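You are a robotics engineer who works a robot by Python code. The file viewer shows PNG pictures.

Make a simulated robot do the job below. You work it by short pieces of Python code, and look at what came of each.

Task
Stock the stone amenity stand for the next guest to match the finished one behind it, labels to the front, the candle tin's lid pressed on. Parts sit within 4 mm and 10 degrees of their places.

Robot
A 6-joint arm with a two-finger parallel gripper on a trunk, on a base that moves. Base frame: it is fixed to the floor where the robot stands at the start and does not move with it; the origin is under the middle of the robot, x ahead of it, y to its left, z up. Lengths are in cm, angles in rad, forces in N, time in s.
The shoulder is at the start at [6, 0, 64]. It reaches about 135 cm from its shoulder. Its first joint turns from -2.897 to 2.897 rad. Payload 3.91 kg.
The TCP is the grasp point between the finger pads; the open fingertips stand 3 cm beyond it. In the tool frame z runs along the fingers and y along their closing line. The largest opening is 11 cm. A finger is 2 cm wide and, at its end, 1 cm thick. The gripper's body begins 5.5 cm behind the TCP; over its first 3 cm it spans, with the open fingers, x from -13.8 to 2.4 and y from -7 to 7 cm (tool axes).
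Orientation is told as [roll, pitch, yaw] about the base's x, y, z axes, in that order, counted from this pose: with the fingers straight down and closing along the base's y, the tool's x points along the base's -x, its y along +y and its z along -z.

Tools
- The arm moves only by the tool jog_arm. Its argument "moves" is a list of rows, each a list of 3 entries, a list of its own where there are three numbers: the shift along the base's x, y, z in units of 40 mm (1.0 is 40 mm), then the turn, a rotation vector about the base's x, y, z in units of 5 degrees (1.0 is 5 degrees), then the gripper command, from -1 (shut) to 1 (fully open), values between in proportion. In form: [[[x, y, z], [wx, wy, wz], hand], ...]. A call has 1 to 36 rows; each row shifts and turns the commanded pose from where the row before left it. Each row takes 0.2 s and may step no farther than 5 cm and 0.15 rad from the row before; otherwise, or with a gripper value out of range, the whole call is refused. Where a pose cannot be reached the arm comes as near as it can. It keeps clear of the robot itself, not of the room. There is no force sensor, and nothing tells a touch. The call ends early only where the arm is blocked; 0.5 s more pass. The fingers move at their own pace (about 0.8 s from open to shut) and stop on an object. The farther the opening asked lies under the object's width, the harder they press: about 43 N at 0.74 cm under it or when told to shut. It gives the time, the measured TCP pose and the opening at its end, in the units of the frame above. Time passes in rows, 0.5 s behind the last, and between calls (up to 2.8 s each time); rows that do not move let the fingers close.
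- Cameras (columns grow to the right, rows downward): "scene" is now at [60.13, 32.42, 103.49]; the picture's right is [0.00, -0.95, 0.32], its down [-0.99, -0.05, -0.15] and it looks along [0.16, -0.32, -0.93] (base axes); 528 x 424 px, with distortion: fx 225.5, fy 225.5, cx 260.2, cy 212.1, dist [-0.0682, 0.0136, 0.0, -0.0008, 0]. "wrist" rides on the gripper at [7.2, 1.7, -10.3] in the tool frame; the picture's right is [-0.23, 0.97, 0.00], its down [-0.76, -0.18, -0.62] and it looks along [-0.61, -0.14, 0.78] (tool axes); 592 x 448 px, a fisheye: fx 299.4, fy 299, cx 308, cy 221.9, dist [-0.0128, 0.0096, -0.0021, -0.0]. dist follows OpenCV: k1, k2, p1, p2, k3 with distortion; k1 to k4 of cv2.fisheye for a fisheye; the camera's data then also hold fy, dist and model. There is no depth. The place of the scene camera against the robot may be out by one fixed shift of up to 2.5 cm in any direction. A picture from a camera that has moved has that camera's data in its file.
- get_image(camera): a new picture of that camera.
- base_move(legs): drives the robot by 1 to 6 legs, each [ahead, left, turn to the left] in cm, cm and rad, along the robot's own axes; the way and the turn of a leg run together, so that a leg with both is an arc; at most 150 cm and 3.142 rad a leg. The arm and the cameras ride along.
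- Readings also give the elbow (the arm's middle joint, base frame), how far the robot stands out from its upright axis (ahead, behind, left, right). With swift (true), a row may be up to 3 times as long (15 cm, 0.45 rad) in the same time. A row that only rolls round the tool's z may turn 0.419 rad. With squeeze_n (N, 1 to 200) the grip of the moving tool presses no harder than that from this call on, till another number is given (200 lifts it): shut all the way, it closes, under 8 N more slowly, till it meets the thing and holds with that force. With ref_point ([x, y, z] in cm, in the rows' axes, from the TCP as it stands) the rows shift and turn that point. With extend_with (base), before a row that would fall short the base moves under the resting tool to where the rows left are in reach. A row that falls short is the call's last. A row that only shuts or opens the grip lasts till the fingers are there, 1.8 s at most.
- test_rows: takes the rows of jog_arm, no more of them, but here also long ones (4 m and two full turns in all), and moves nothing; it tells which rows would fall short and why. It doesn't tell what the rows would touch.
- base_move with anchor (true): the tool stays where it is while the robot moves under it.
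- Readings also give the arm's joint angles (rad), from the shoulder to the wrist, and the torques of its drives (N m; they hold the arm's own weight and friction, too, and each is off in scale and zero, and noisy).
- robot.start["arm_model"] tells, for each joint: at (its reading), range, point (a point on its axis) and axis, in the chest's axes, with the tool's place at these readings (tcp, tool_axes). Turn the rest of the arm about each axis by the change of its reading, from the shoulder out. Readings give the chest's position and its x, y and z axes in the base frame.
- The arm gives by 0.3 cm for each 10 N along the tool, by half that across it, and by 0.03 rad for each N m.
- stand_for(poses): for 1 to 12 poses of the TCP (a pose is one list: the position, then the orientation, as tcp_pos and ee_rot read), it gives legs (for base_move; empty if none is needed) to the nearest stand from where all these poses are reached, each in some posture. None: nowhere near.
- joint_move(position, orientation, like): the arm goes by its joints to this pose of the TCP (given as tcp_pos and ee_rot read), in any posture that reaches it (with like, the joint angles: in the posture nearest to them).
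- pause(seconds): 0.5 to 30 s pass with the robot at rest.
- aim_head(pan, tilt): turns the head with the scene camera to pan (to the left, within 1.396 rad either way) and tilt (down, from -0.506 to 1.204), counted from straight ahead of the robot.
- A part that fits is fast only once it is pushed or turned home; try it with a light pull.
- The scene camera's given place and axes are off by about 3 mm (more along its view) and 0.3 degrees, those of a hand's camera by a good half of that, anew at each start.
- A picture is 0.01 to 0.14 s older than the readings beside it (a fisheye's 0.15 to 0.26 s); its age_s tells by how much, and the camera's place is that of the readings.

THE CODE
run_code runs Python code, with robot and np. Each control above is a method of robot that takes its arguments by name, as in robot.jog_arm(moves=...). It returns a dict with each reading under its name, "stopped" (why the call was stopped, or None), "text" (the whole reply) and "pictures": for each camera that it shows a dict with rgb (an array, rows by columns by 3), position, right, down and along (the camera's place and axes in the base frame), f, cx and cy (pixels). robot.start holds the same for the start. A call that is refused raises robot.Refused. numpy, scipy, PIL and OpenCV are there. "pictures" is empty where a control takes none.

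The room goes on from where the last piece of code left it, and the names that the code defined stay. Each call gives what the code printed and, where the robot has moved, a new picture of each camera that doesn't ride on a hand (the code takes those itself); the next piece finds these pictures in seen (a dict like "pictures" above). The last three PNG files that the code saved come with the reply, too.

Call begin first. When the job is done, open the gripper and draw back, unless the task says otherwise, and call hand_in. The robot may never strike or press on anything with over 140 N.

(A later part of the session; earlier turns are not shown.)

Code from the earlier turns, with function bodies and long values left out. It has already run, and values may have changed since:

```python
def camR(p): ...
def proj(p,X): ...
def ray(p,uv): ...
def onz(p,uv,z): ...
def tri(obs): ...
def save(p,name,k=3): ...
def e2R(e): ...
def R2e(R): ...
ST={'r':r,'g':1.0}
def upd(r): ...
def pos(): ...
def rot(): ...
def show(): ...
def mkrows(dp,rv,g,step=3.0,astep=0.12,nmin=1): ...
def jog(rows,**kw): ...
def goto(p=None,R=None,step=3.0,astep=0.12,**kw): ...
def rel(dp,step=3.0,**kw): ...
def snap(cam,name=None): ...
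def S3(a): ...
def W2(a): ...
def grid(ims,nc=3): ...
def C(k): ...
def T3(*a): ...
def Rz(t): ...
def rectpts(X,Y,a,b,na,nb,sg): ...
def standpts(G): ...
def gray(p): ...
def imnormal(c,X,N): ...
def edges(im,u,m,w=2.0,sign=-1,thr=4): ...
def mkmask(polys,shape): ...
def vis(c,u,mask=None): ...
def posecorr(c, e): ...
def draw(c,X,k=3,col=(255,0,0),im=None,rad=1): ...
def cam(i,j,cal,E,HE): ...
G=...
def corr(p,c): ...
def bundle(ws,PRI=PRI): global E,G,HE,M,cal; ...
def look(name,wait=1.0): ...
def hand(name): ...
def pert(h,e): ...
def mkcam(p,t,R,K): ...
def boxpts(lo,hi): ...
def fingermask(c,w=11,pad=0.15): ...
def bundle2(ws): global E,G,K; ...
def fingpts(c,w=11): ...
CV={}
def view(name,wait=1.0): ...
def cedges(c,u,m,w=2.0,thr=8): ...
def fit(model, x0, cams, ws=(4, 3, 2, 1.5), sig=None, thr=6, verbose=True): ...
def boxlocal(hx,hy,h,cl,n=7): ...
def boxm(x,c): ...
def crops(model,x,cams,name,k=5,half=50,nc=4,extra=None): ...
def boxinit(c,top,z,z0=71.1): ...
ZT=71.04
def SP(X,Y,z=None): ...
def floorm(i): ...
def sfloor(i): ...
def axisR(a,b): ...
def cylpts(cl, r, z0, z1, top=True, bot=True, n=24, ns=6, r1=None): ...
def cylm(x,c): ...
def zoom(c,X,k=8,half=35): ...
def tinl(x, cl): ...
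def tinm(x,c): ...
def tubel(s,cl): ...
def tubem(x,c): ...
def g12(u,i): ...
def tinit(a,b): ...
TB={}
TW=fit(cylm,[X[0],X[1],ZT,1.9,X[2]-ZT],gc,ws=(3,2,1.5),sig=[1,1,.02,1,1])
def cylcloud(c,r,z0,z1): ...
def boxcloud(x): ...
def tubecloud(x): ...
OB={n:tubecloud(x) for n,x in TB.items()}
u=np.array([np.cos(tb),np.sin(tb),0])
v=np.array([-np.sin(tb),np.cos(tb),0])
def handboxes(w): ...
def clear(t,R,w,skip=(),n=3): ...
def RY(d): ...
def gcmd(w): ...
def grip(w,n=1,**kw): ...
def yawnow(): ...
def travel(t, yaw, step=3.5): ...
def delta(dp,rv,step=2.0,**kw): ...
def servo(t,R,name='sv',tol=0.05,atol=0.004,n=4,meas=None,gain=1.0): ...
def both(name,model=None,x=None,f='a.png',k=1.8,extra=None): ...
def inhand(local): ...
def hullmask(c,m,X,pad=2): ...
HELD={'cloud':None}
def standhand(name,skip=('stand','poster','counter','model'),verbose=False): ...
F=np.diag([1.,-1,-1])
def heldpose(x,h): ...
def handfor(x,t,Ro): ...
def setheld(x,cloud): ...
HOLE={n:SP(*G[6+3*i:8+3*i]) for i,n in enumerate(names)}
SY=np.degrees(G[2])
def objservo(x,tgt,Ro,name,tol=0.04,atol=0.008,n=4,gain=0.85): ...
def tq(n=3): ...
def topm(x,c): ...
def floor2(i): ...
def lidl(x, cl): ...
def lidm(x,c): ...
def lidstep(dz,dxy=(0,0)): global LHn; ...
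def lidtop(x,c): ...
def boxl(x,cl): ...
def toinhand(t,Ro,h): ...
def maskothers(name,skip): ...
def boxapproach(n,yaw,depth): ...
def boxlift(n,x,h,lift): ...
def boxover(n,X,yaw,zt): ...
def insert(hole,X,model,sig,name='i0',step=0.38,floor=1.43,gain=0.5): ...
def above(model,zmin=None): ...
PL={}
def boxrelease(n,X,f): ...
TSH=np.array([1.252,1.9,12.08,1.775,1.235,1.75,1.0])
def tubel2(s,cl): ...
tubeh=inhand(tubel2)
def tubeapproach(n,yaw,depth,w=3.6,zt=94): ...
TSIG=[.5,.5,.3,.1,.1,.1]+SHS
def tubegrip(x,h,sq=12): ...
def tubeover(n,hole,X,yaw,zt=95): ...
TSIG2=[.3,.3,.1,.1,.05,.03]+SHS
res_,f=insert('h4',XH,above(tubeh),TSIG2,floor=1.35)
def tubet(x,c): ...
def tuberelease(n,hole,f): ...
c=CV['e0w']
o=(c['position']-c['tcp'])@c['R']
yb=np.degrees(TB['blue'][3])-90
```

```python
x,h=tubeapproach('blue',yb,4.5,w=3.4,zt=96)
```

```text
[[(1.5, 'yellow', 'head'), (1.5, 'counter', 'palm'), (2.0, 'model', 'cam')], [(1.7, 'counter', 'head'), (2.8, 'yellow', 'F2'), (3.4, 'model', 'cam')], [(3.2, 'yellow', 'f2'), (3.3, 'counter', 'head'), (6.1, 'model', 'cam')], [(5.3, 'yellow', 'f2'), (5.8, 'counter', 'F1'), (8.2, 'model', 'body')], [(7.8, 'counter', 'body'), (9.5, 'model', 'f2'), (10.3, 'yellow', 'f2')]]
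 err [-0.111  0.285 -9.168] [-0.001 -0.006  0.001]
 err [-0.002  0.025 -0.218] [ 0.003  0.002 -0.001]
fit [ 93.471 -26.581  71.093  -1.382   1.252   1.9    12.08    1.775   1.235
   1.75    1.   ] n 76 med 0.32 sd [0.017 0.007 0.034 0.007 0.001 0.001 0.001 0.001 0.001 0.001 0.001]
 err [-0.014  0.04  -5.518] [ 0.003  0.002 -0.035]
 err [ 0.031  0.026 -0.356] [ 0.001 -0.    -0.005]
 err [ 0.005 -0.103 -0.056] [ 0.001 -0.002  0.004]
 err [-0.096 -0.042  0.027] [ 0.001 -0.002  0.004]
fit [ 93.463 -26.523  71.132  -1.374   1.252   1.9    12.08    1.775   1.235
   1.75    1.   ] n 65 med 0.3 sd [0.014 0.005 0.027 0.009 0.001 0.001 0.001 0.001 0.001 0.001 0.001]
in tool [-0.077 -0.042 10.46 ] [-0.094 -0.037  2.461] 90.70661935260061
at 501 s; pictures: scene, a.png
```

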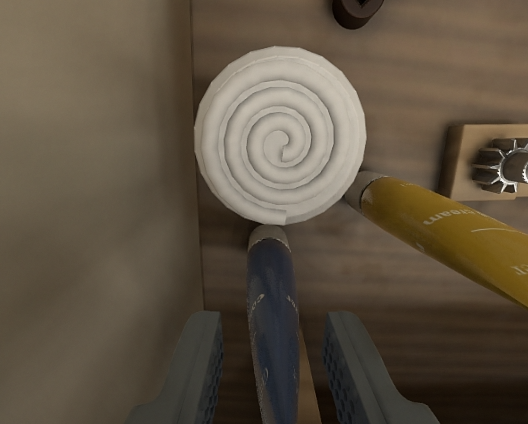

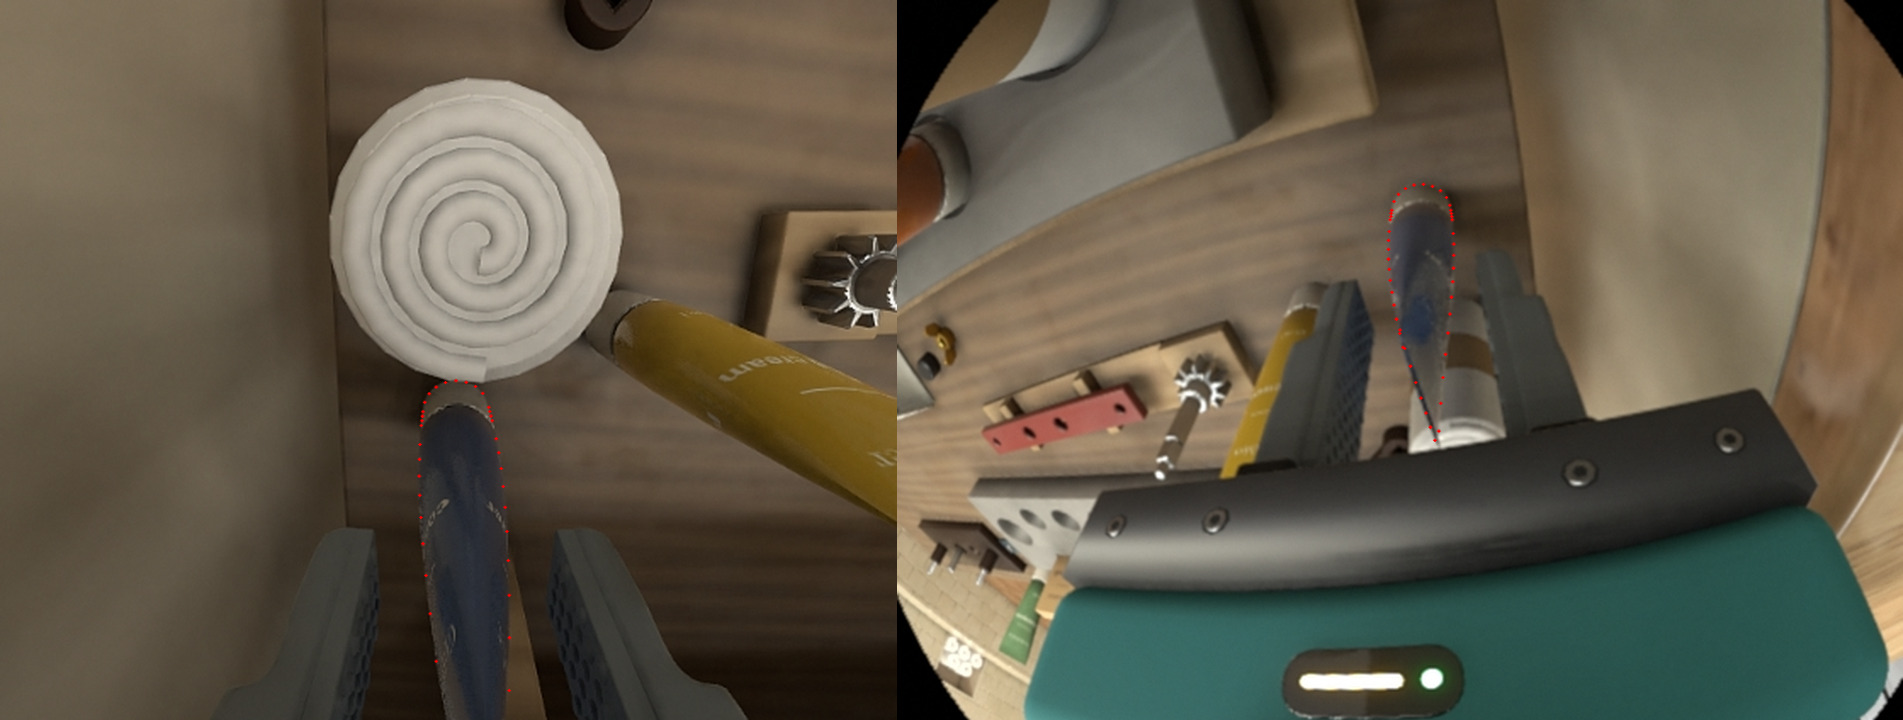

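```python
XH=tubegrip(x,h)
assert abs(XH[2]-10.45)<0.25 and np.abs(XH[:2]).max()<0.4
delta([0,0,97.5-pos()[2]],[0,0,0],step=2);show()
view('u3b');XH=fit(tubeh,XH,[CV['u3b'],CV['u3bw']],ws=(3,2,1.5),sig=TSIG);both('u3b',tubeh,XH,'b.png')
```

```text
t 503.7 tcp [93.49, -26.55, 81.52] rot [0.001, 0.005, -2.947] w 1.61 q [0.297, 0.583, 0.0, 1.222, 0.0, 1.326, 2.653] elbow [41.1, -10.63, 111.0]
fit [-0.046 -0.118 10.433  0.016  0.015 -0.008  1.252  1.9   12.08   1.775
  1.235  1.75   1.   ] n 46 med 0.14 sd [0.02  0.008 0.042 0.001 0.02  0.011 0.001 0.001 0.001 0.001 0.001 0.001
 0.001]
t 505.9 tcp [93.54, -26.66, 82.57] rot [0.001, 0.005, -2.947] w 1.61 q [0.295, 0.583, 0.0, 1.206, 0.0, 1.344, 2.653] elbow [40.82, -10.61, 111.16]
fit [-0.037 -0.115 10.437  0.016  0.055 -0.008  1.252  1.9   12.08   1.775
  1.235  1.75   1.   ] n 47 med 0.15 sd [0.015 0.008 0.033 0.001 0.016 0.013 0.001 0.001 0.001 0.001 0.001 0.001
 0.001]
t 507.9 tcp [93.43, -26.66, 97.64] rot [0.001, 0.005, -2.947] w 1.61 q [0.295, 0.578, 0.0, 0.937, 0.0, 1.616, 2.653] elbow [40.51, -10.45, 110.95]
fit [-0.042 -0.119 10.467  0.016  0.035 -0.017  1.252  1.9   12.08   1.775
  1.235  1.75   1.   ] n 54 med 0.16 sd [0.014 0.008 0.031 0.001 0.018 0.014 0.001 0.001 0.001 0.001 0.001 0.001
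 0.001]
at 509 s; pictures: scene, a.png, b.png
```

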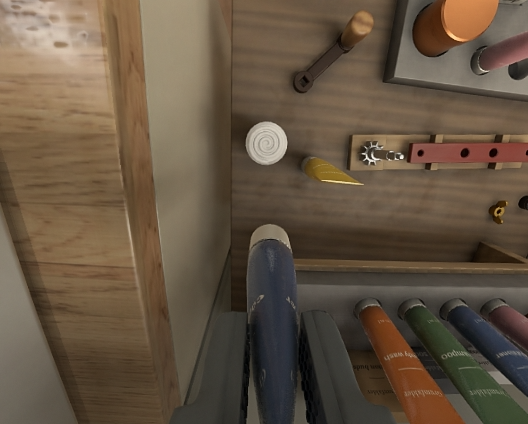

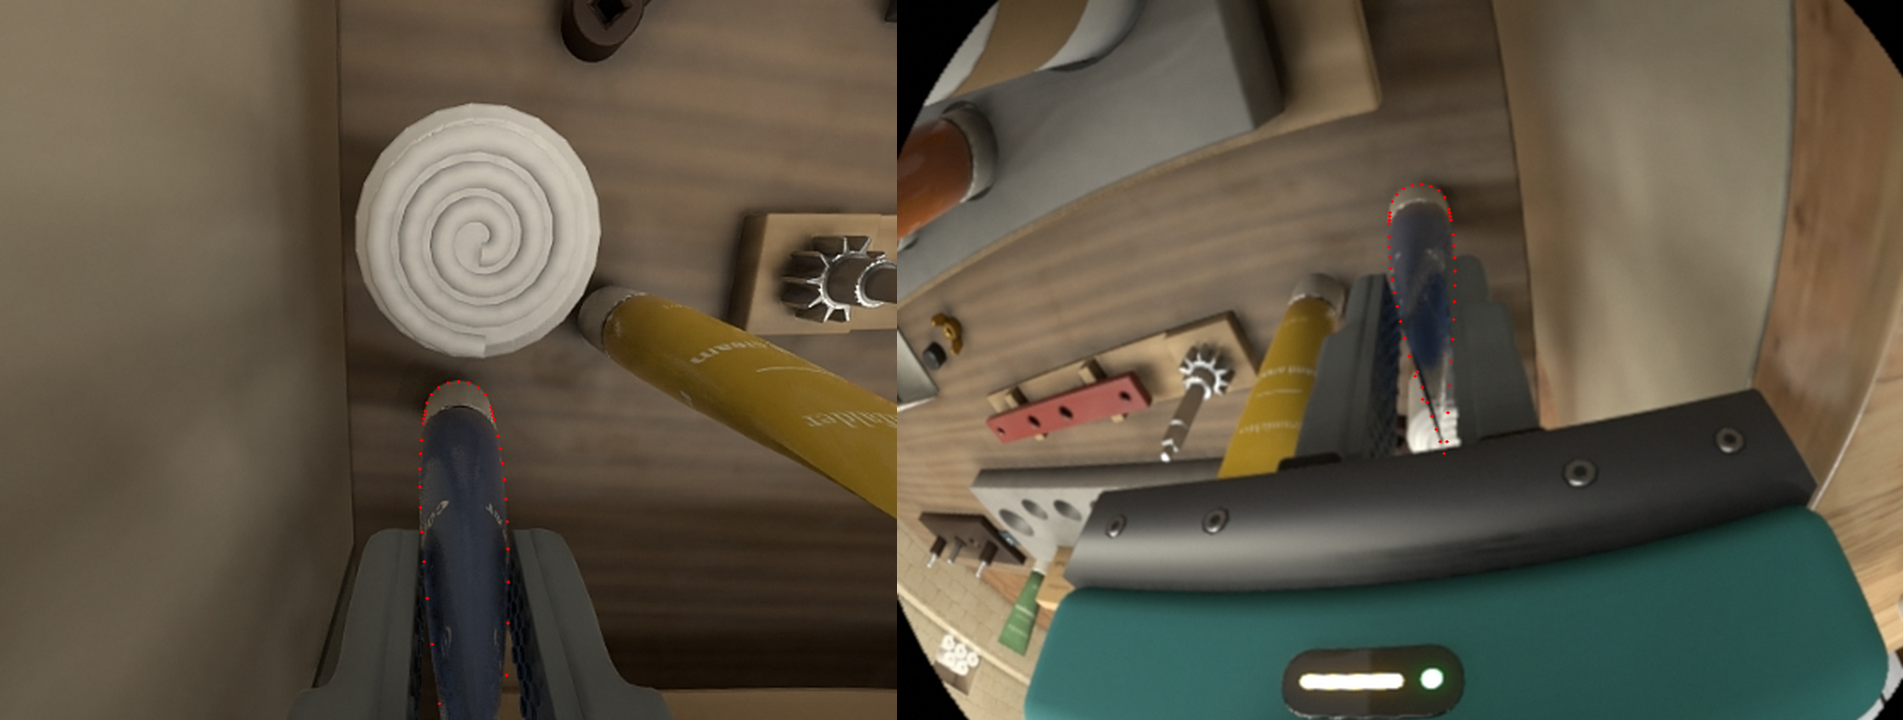

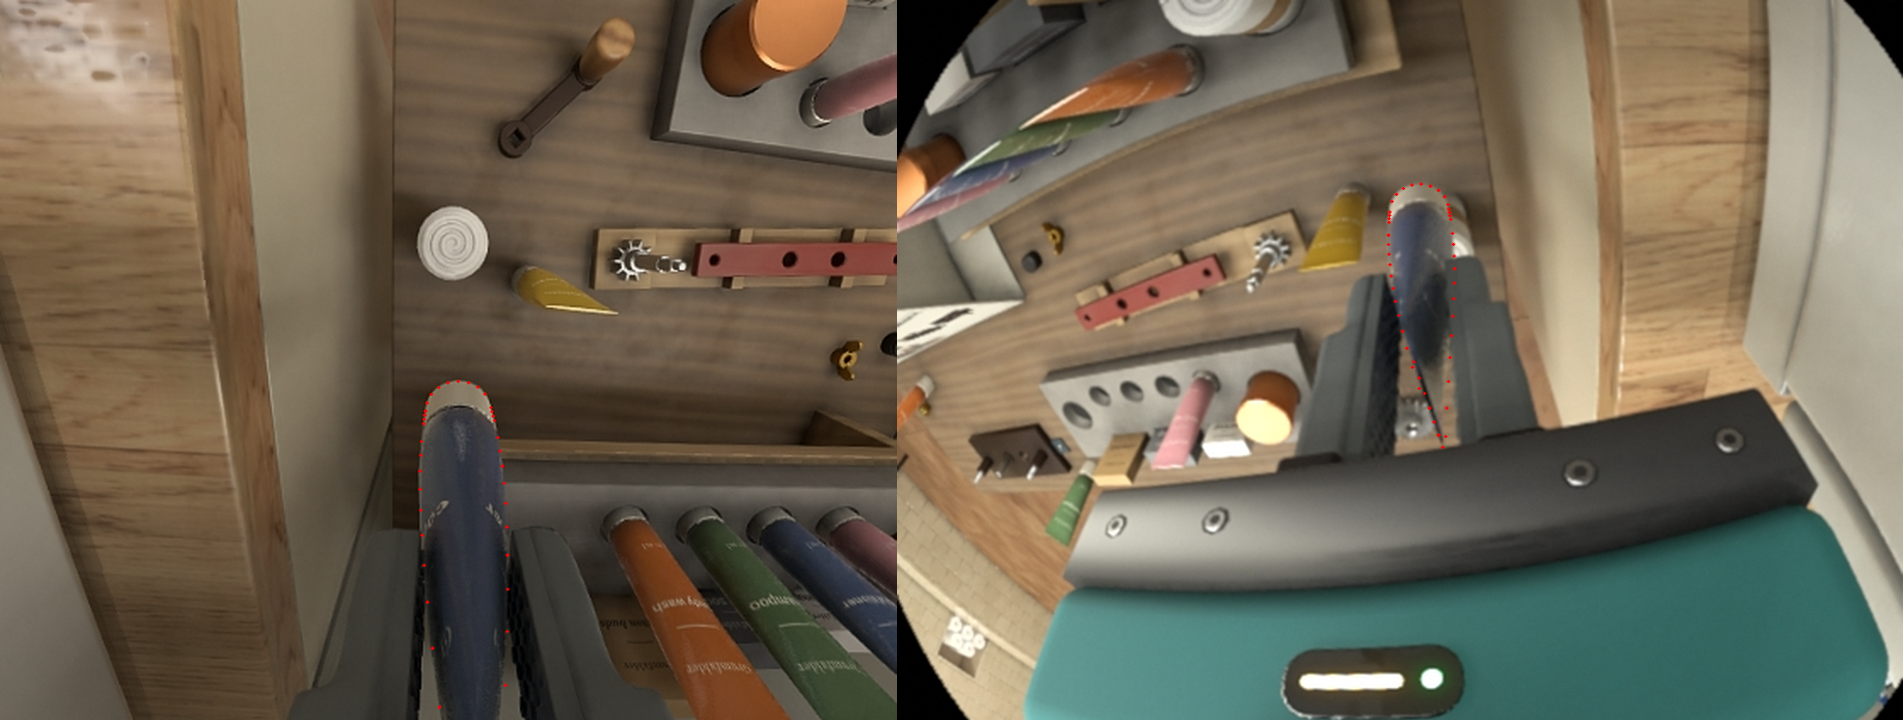

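```python
XH[4]=0.0
travel([76,-6,97.5],yawnow(),step=2.5);travel([74,-2,97.5],-40);travel([73,-1.4,97.5],SY+90);show()
XH,Ro=tubeover('blue','h3',XH,SY+90,zt=97.5)
```

```text
t 520.3 tcp [73.11, -1.33, 97.46] rot [0.0, 0.002, 1.683] w 1.61 q [0.021, 0.124, 0.0, 1.604, -0.002, 1.41, -1.703] elbow [18.23, -0.1, 122.33]
[(2.3, 'pink', 'F1'), (3.7, 'grey', 'f1'), (4.6, 'white', 'f1')]
  stand n [93, 20] med 0.26 e [ 0.022 -0.058  0.026  0.     0.     0.   ]
fit [-0.042 -0.12  10.462  0.017  0.008 -0.014  1.252  1.9   12.08   1.775
  1.235  1.75   1.   ] n 54 med 0.15 sd [0.014 0.008 0.032 0.001 0.007 0.01  0.001 0.001 0.001 0.001 0.001 0.001
 0.001]
  stand n [93, 20] med 0.25 e [ 0.024 -0.057  0.025 -0.     0.     0.   ]
 obj err [ 0.051  0.158 -1.826] [0.006 0.002 0.004]
  stand n [79, 15] med 0.36 e [-0.005 -0.084 -0.025 -0.     0.001  0.   ]
 obj err [ 0.05  -0.006  0.06 ] [-0.004 -0.     0.004]
  stand n [86, 21] med 0.32 e [-0.055 -0.096  0.025  0.     0.001  0.   ]
 obj err [-0.006  0.081  0.051] [ 0.005 -0.001  0.003]
  stand n [88, 23] med 0.35 e [-0.059 -0.107  0.054  0.     0.001  0.001]
 obj err [-0.074  0.007 -0.018] [-0.004 -0.002  0.003]
  stand n [77, 22] med 0.36 e [-0.01  -0.031  0.018  0.     0.     0.   ]
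 obj err [ 0.051 -0.065  0.032] [-0.003 -0.002  0.003]
  stand n [83, 14] med 0.32 e [-0.013 -0.051 -0.023  0.     0.001  0.   ]
 obj err [-0.046  0.042 -0.03 ] [-0.003 -0.002  0.003]
fit [-0.036 -0.113 10.473  0.015  0.01  -0.018  1.252  1.9   12.08   1.775
  1.235  1.75   1.   ] n 52 med 0.18 sd [0.016 0.008 0.035 0.001 0.007 0.01  0.001 0.001 0.001 0.001 0.001 0.001
 0.001]
now [ 0.039 -0.048  0.369]
at 530 s; pictures: scene, a.png
```

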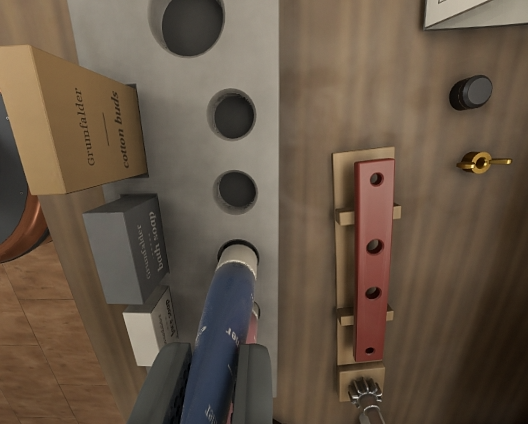

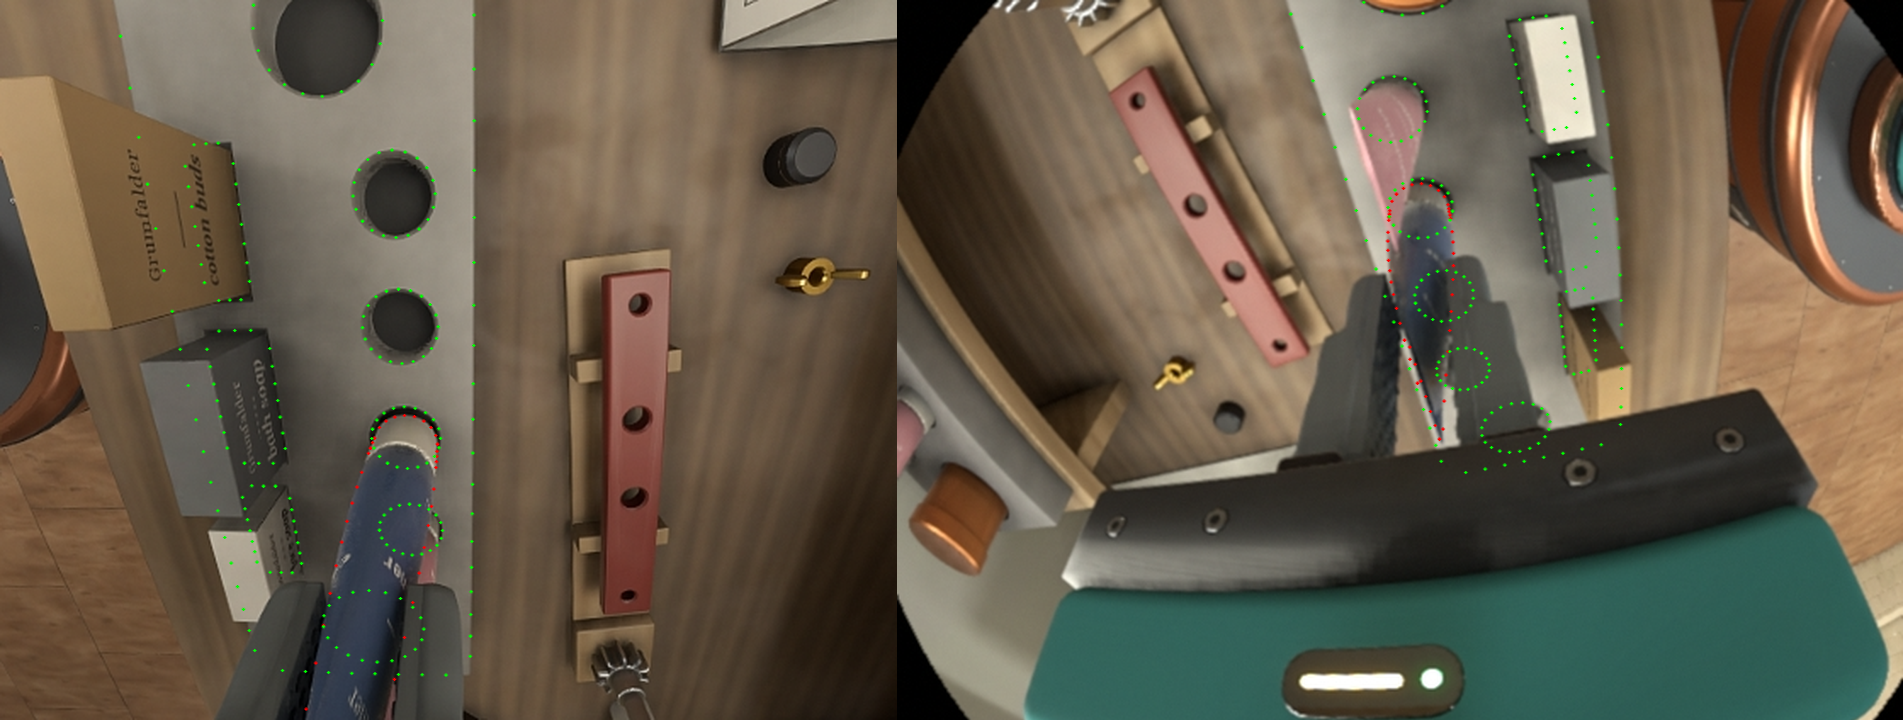

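```python
res_,f=insert('h3',XH,above(tubeh),TSIG2,floor=1.37)
both('i0',above(tubeh),XH,'b.png')
if res_[2]<-1.25: tuberelease('blue','h3',f)
```

```text
stand n [85, 15] med 0.35 e [-0.015 -0.051 -0.029 -0.     0.001  0.   ]
  stand n [78, 19] med 0.34 e [-0.053 -0.032 -0.005  0.     0.001  0.   ]
dz -0.38 obj [0.003 0.02  0.012] axis [ 0.002 -0.004] slip [ 0.06   0.016  0.003 -0.002  0.018  0.002] F -0.4
  stand n [75, 20] med 0.36 e [-0.03  -0.067 -0.009 -0.     0.001  0.   ]
dz -0.38 obj [ 0.016  0.054 -0.443] axis [ 0.005 -0.003] slip [ 0.067  0.024 -0.023 -0.003  0.019  0.   ] F -0.1
  stand n [79, 20] med 0.36 e [-0.007 -0.106  0.047 -0.     0.001  0.   ]
dz -0.38 obj [ 0.004 -0.049 -0.853] axis [ 0.004 -0.005] slip [ 0.077  0.05  -0.017 -0.006  0.014  0.001] F -0.5
  stand n [77, 26] med 0.38 e [-0.097 -0.037  0.037 -0.     0.001  0.   ]
dz -0.38 obj [-0.026 -0.06  -1.159] axis [ 0.002 -0.003] slip [ 0.067  0.055 -0.009 -0.006  0.014  0.003] F -0.6
  stand n [80, 22] med 0.35 e [-0.063 -0.102  0.051 -0.     0.001  0.001]
dz -0.29 obj [-0.005 -0.026 -1.346] axis [ 0.004 -0.004] slip [-0.035  0.011  0.017 -0.003  0.015  0.003] F 3.3
  stand n [76, 25] med 0.37 e [-0.086 -0.05   0.009 -0.     0.001  0.   ]
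dz -0.15 obj [ 0.036  0.018 -1.362] axis [ 0.005 -0.003] slip [ 0.08   0.098  0.018 -0.012  0.008  0.   ] F 7.8
  stand n [101, 56] med 0.20 e [-0.026 -0.052  0.012 -0.     0.001 -0.   ]
fit [73.107 -1.379 72.276  0.1    0.009 -0.001] n 60 med 0.25 sd [0.021 0.086 0.046 0.006 0.01  0.002]
placed [-0.009  0.004 -1.302] -0.7125417739971626 [ 0.496 -0.042]
at 547 s; pictures: scene, b.png, a.png
```

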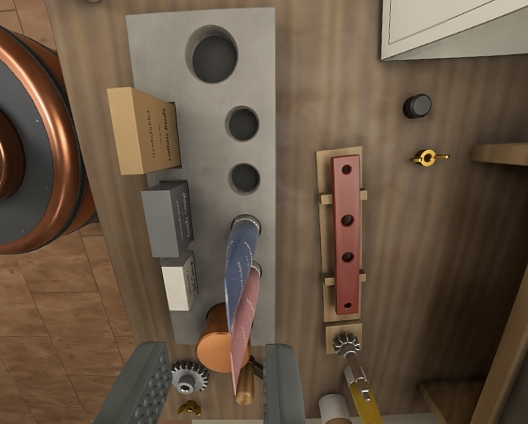

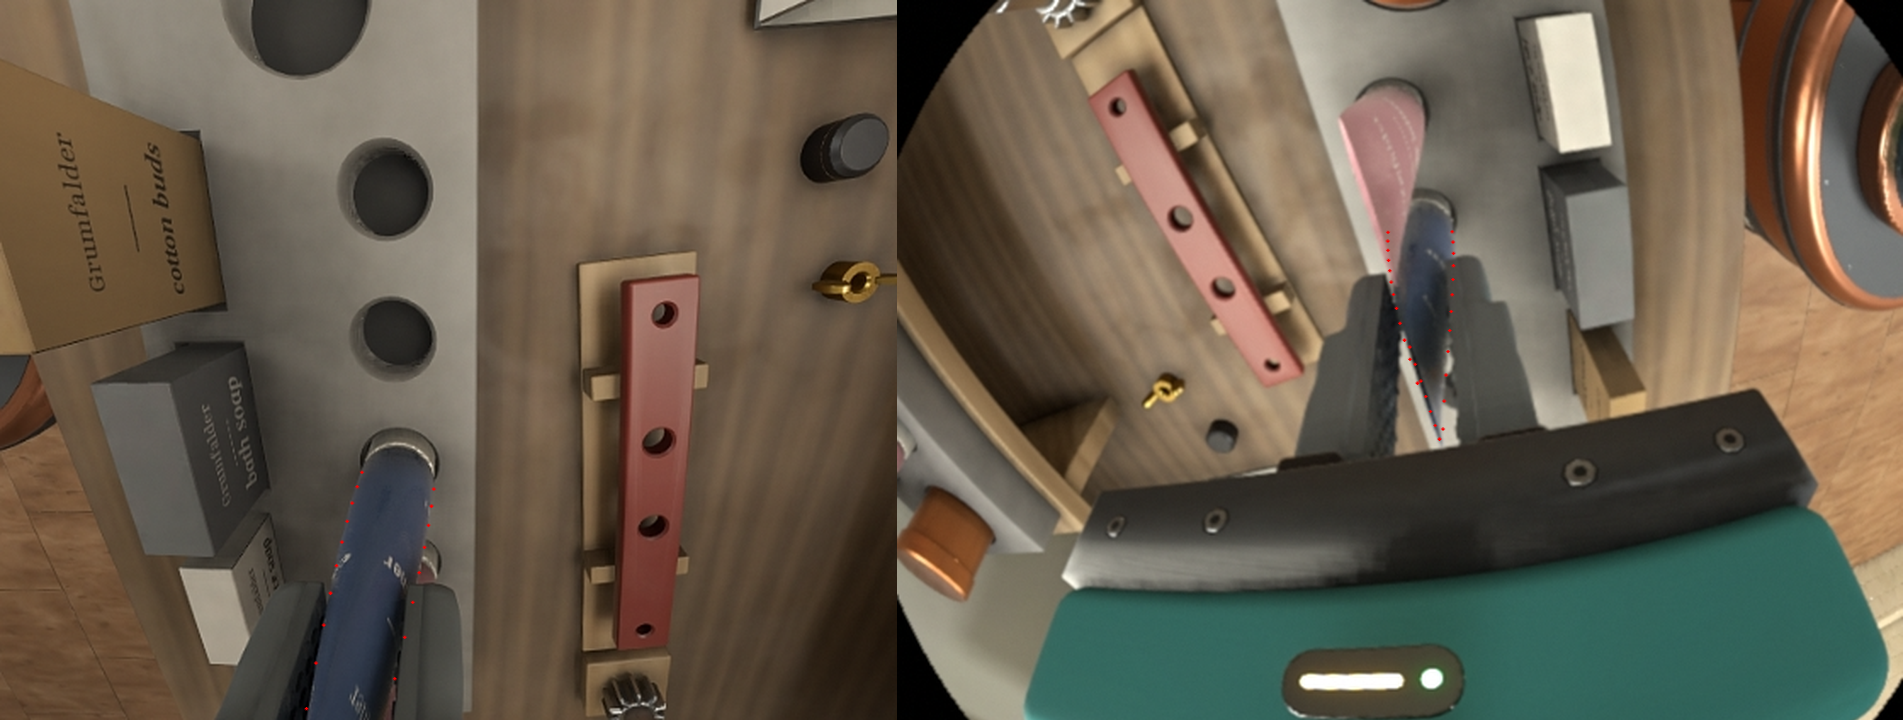

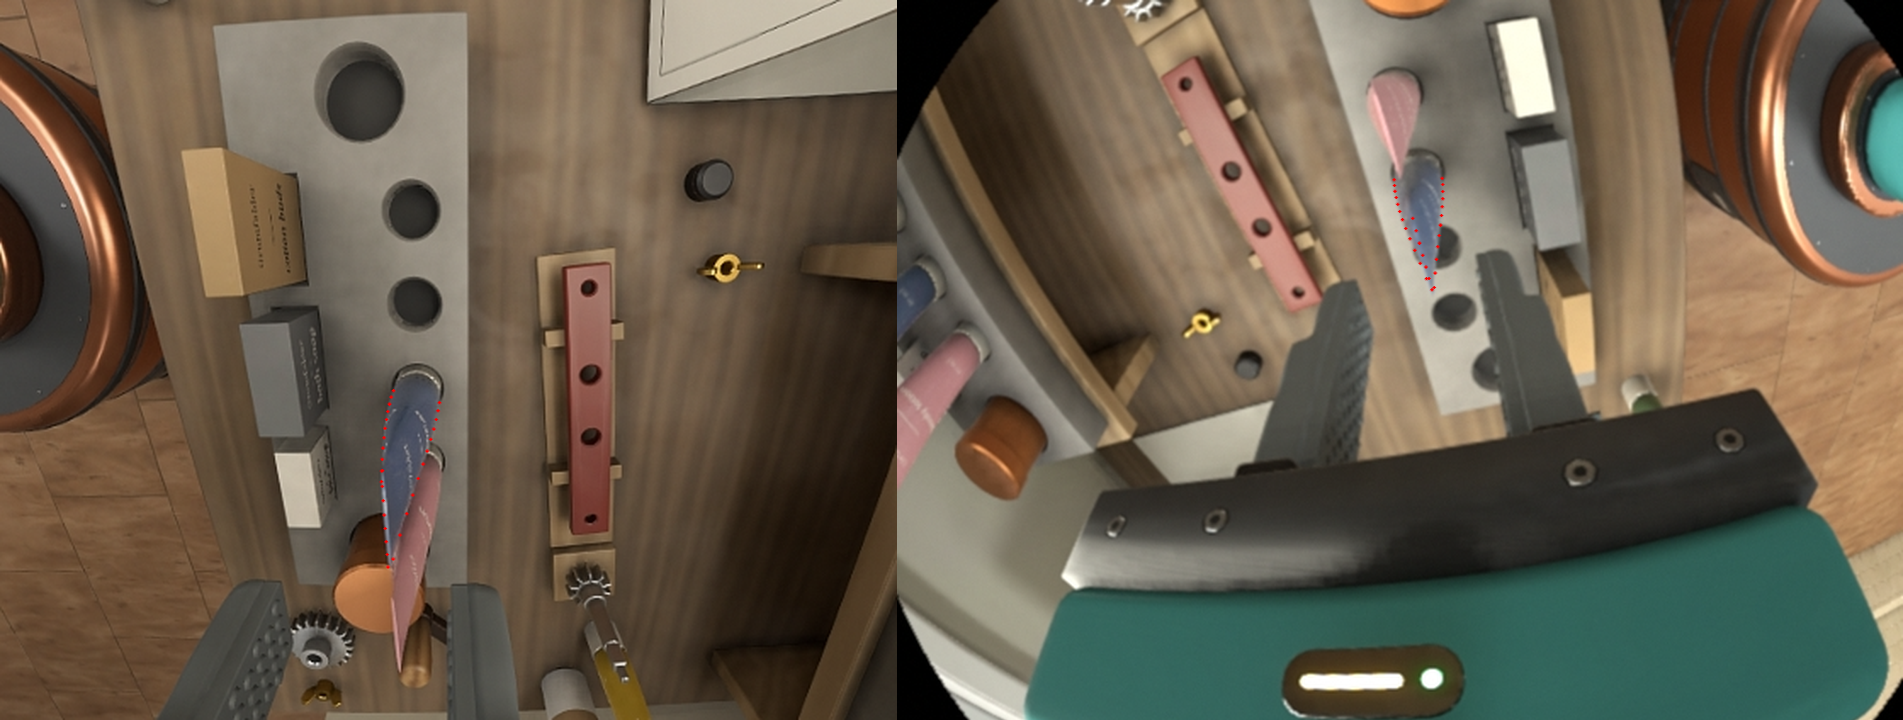

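```python
yaw=-165;tz=79.47-2.0+3
cl=[clear(np.array([*TW[:2],z]),RY(yaw),5.0,['towel']) for z in (tz,tz+3,tz+6,tz+9,96)];print(cl);assert min(c[0][0] for c in cl)>0.8
delta([0,0,96-pos()[2]],[0,0,0]);grip(5.0)
travel([75,-8,96],-40);travel([80,-16,96],yaw);travel([*TW[:2],96],yaw);show()
servo([*TW[:2],tz+4],RY(yaw),'v0',n=1,tol=0.1,atol=0.01)
x=fit(cylm,TW,[CV['v0'],CV['v0w']],ws=(3,2,1.5),sig=[1,1,.1,.01,.02])
h=servo([*x[:2],tz],RY(yaw),'v1',n=3,tol=0.06,atol=0.005,gain=0.9)
x=fit(cylm,x,[CV['v1'],CV['v1w']],ws=(3,2,1.5),sig=[1,1,.1,.01,.02]);print((x[:3]-h[0])@h[1]);both('v1',cylm,x)
```

```text
[[(1.0, 'counter', 'head'), (1.6, 'yellow', 'F2'), (6.4, 'model', 'cam')], [(1.0, 'counter', 'head'), (1.8, 'yellow', 'F2'), (6.6, 'model', 'cam')], [(2.0, 'counter', 'head'), (2.0, 'yellow', 'f2'), (7.8, 'model', 'cam')], [(3.9, 'yellow', 'f2'), (4.3, 'counter', 'F1'), (9.7, 'model', 'cam')], [(7.1, 'counter', 'f1'), (10.0, 'yellow', 'f2'), (13.8, 'model', 'cam')]]
t 558.4 tcp [87.37, -27.86, 95.96] rot [-0.01, 0.002, -2.876] w 5.03 q [0.332, 0.463, 0.0, 1.154, 0.01, 1.524, 2.543] elbow [35.25, -10.03, 114.9]
 err [  0.053   0.079 -11.486] [-0.011 -0.001 -0.003]
 err [-0.12 -0.   -0.07] [0.005 0.003 0.005]
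fit [ 87.417 -27.745  71.049   1.885   8.416] n 80 med 0.29 sd [0.007 0.005 0.022 0.004 0.019]
 err [-0.113  0.019 -4.07 ] [0.005 0.003 0.005]
 err [ 0.096 -0.047 -0.334] [-0.006 -0.002 -0.002]
 err [ 0.024 -0.043 -0.029] [ 0.002 -0.002 -0.002]
fit [ 87.343 -27.729  71.001   1.888   8.403] n 72 med 0.39 sd [0.007 0.004 0.02  0.003 0.019]
[-0.036 -0.004  9.498]
at 565 s; pictures: scene, a.png
```

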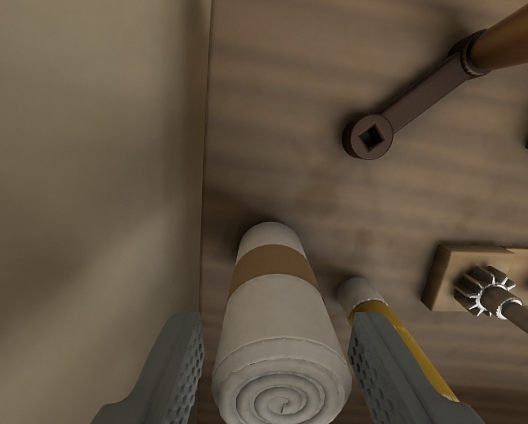

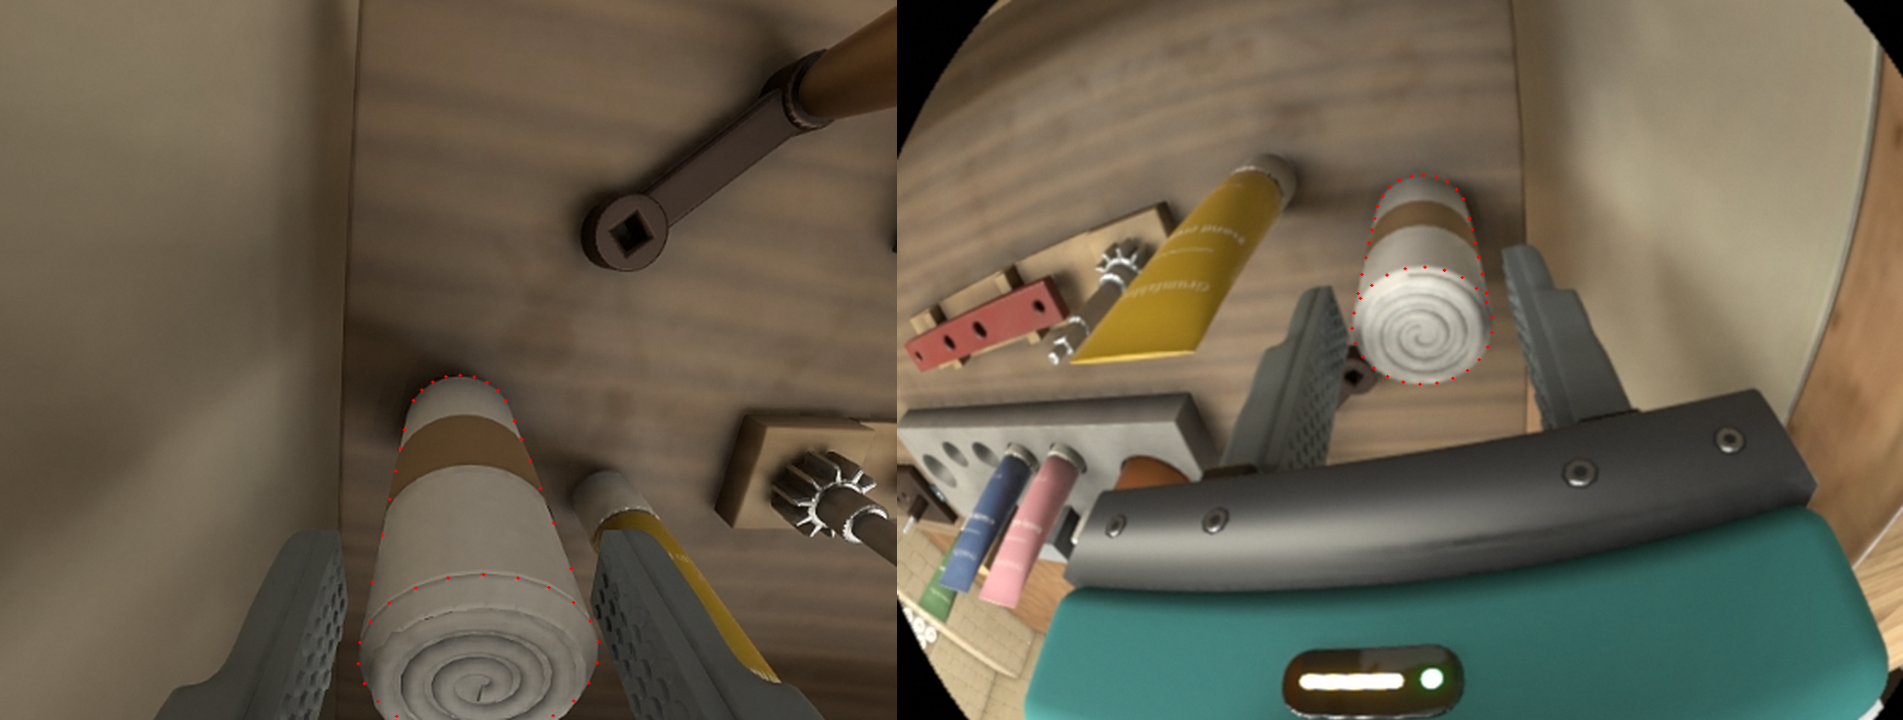

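```python
def cyll(s,cl): return cylpts(cl,s[0],0,s[1])
cylh=inhand(cyll);CSIG=[.3,.3,.2,.02,.03,1e-4,.005,.02]
z=(x[:3]-h[0])@h[1]
grip(0,squeeze_n=15);upd(robot.pause(seconds=0.6));show()
delta([0,0,1.0],[0,0,0],step=0.3);view('v2')
XH=fit(cylh,np.r_[z[0],0,z[2],0,0,0,1.888,8.41],[CV['v2'],CV['v2w']],ws=(3,2,1.5),sig=CSIG)
assert abs(XH[2]-z[2])<0.2
delta([0,0,97-pos()[2]],[0,0,0],step=2);OB.pop('towel');setheld(XH,cylcloud((0,0),1.9,0,8.5))
travel([76,-6,97],yawnow(),step=2.5);travel([72,4,97],-40);travel([*HOLE['T'][:2],97],SY+90);show()
Ro=RY(SY+90)@F;t,R=handfor(XH,HOLE['T']+[0,0,2.0],Ro);cl=clear(t-[0,0,3.45],R,5.2);print(cl);assert cl[0][0]>0.8
goto(t,R,step=2);view('v3');standhand('v3')
XH=fit(cylh,XH,[CV['v3'],CV['v3w']],ws=(3,2,1.5),sig=CSIG)
h=objservo(XH,HOLE['T']+[0,0,0.35],Ro,'v4',tol=0.04,atol=0.008,n=4)
both('v4',cylh,XH,extra=standpts(G)[0])
```

```text
t 566.9 tcp [87.47, -27.64, 80.53] rot [0.004, -0.004, -2.879] w 3.69 q [0.326, 0.492, 0.0, 1.391, -0.005, 1.257, 2.553] elbow [36.2, -10.32, 113.91]
fit [-0.029 -0.017  9.494  0.005  0.003  0.     1.887  8.396] n 49 med 0.31 sd [0.014 0.011 0.021 0.002 0.002 0.    0.004 0.019]
t 582.4 tcp [69.41, 12.66, 96.84] rot [0.007, -0.001, 1.677] w 3.69 q [-0.197, 0.084, 0.0, 1.662, 0.002, 1.398, -1.482] elbow [15.29, 1.91, 122.86]
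[(2.4, 'kraft', 'f1'), (3.6, 'green', 'head'), (5.2, 'stand', 'f2')]
  stand n [41, 53] med 0.17 e [ 0.022 -0.008 -0.046  0.     0.     0.   ]
fit [-0.054 -0.001  9.497 -0.     0.001  0.     1.888  8.38 ] n 55 med 0.31 sd [0.017 0.012 0.021 0.002 0.002 0.    0.004 0.019]
  stand n [41, 53] med 0.17 e [ 0.021 -0.009 -0.047  0.     0.     0.   ]
 obj err [ 0.156  0.031 -1.798] [ 0.002 -0.008 -0.004]
  stand n [37, 48] med 0.20 e [ 0.035 -0.046 -0.011  0.     0.     0.   ]
 obj err [-0.053  0.047 -0.038] [ 0.002  0.    -0.004]
  stand n [36, 48] med 0.21 e [ 0.036 -0.045 -0.021  0.     0.    -0.   ]
 obj err [-0.037  0.017  0.012] [ 0.002  0.    -0.004]
at 588 s; pictures: scene, a.png
```

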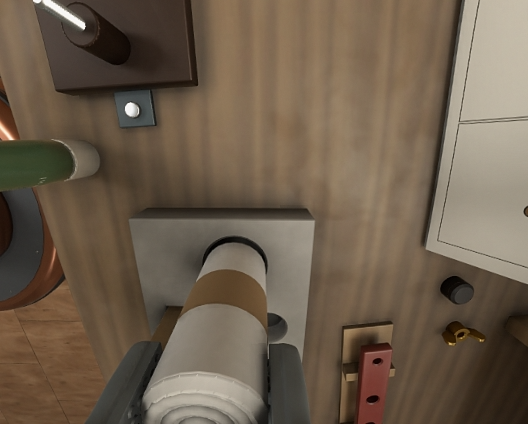

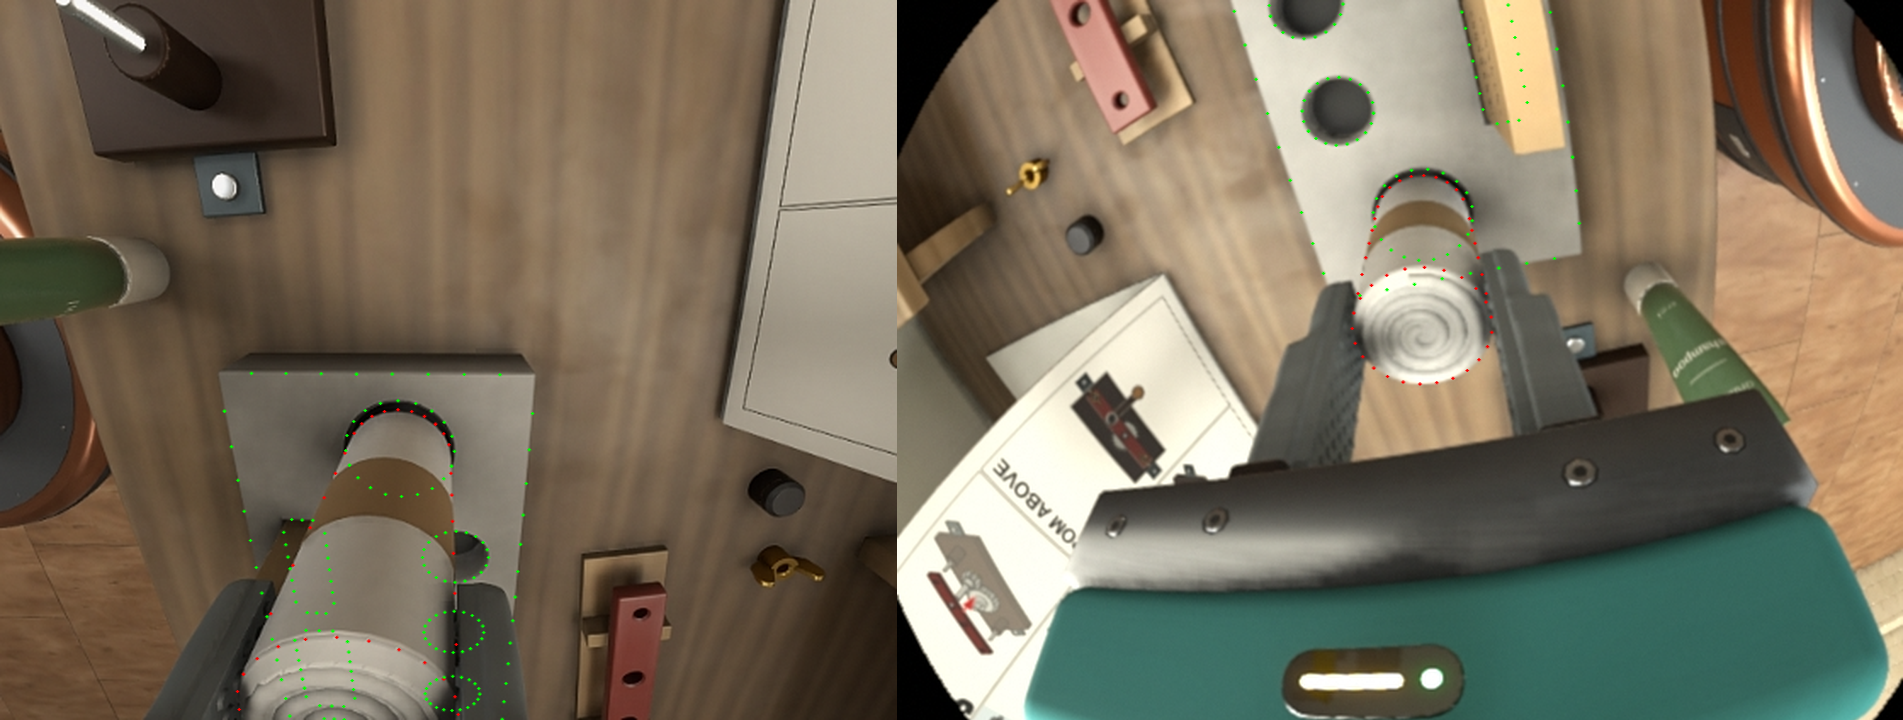

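```python
res_,f=insert('T',XH,above(cylh),CSIG,floor=1.45)
both('i0',above(cylh),XH,'b.png')
if res_[2]<-1.3:
    delta([0,0,min(0.3,max(f,0)*0.028)],[0,0,0]);grip(4.3);grip(5.2);HELD['cloud']=None
    delta([0,0,5],[0,0,0],step=1.0);OB['towel']=cylcloud(HOLE['T'],1.9,72.1,80.6)
    view('v5');standhand('v5');x=fit(above(cylm),[*HOLE['T'][:2],72.12,1.888,8.41],[CV['v5'],CV['v5w']],ws=(2.5,1.5),sig=[1,1,1,.005,.001]);PL['towel']=x;print(x[:3]-HOLE['T']);both('v5',above(cylm),x)
for n in ('green','orange'):
    for d in (90,-90): print(n,np.degrees(TB[n][3])+d,clear(np.array([*TB[n][:2],81.1]),RY(np.degrees(TB[n][3])+d),3.6,[n]))
for hn in ('h2','h1'):
    for d in (90,-90): print(hn,d,clear(np.array([*HOLE[hn][:2],82.2]),RY(SY+d),3.4))
```

```text
stand n [36, 48] med 0.20 e [ 0.037 -0.046 -0.02   0.     0.    -0.   ]
  stand n [27, 44] med 0.18 e [ 0.068 -0.104  0.013  0.     0.     0.001]
dz -0.38 obj [-0.024 -0.013 -0.089] axis [0.001 0.002] slip [-0.033 -0.017  0.035  0.003 -0.002  0.   ] F -0.2
  stand n [24, 43] med 0.21 e [-0.001 -0.085 -0.002  0.     0.     0.   ]
dz -0.38 obj [-0.01   0.001 -0.474] axis [0.001 0.005] slip [-0.034 -0.027  0.033  0.004 -0.002  0.   ] F -1.1
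  stand n [24, 42] med 0.22 e [ 0.036 -0.051  0.039  0.     0.     0.   ]
dz -0.38 obj [-0.043 -0.008 -0.796] axis [0.    0.002] slip [-0.014 -0.015  0.01   0.003 -0.002  0.   ] F -0.9
  stand n [23, 44] med 0.25 e [ 0.009 -0.038  0.03   0.    -0.     0.   ]
dz -0.38 obj [ 0.013 -0.011 -1.177] axis [0.005 0.005] slip [-0.043 -0.013  0.017  0.001 -0.005  0.   ] F -0.4
  stand n [22, 41] med 0.21 e [ 0.027 -0.117  0.016 -0.     0.     0.   ]
dz -0.35 obj [ 0.011  0.008 -1.342] axis [-0.     0.003] slip [-0.047 -0.03   0.018  0.005 -0.006  0.   ] F 7.7
  stand n [52, 48] med 0.14 e [-0.007 -0.087  0.012  0.     0.     0.   ]
fit [69.322 12.67  72.148  1.886  8.41 ] n 67 med 0.18 sd [0.006 0.008 0.011 0.003 0.001]
[ 0.016  0.006 -1.43 ]
green 38.29288437556146 [(4.9, 'towel', 'head'), (5.0, 's1', 'f1'), (5.2, 'stand', 'f2')]
green -141.70711562443853 [(5.0, 's1', 'f2'), (5.2, 'stand', 'f1'), (7.0, 'towel', 'palm')]
orange 144.08347545573736 [(6.1, 'poster', 'f2'), (7.8, 'bush', 'f2'), (9.5, 's3', 'head')]
orange -35.91652454426263 [(0.3, 'poster', 'head'), (7.8, 'bush', 'f1'), (11.3, 's3', 'f2')]
h2 90 [(2.4, 'blue', 'F2'), (2.9, 'kraft', 'f1'), (3.3, 'grey', 'f1')]
h2 -90 [(0.9, 'blue', 'head'), (0.9, 'pink', 'head'), (2.9, 'kraft', 'f2')]
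h1 90 [(2.3, 'towel', 'f1'), (2.9, 'kraft', 'f1'), (5.0, 'grey', 'f1')]
h1 -90 [(0.9, 'blue', 'head'), (0.9, 'pink', 'head'), (2.3, 'towel', 'f2')]
at 604 s; pictures: scene, b.png, a.png
```

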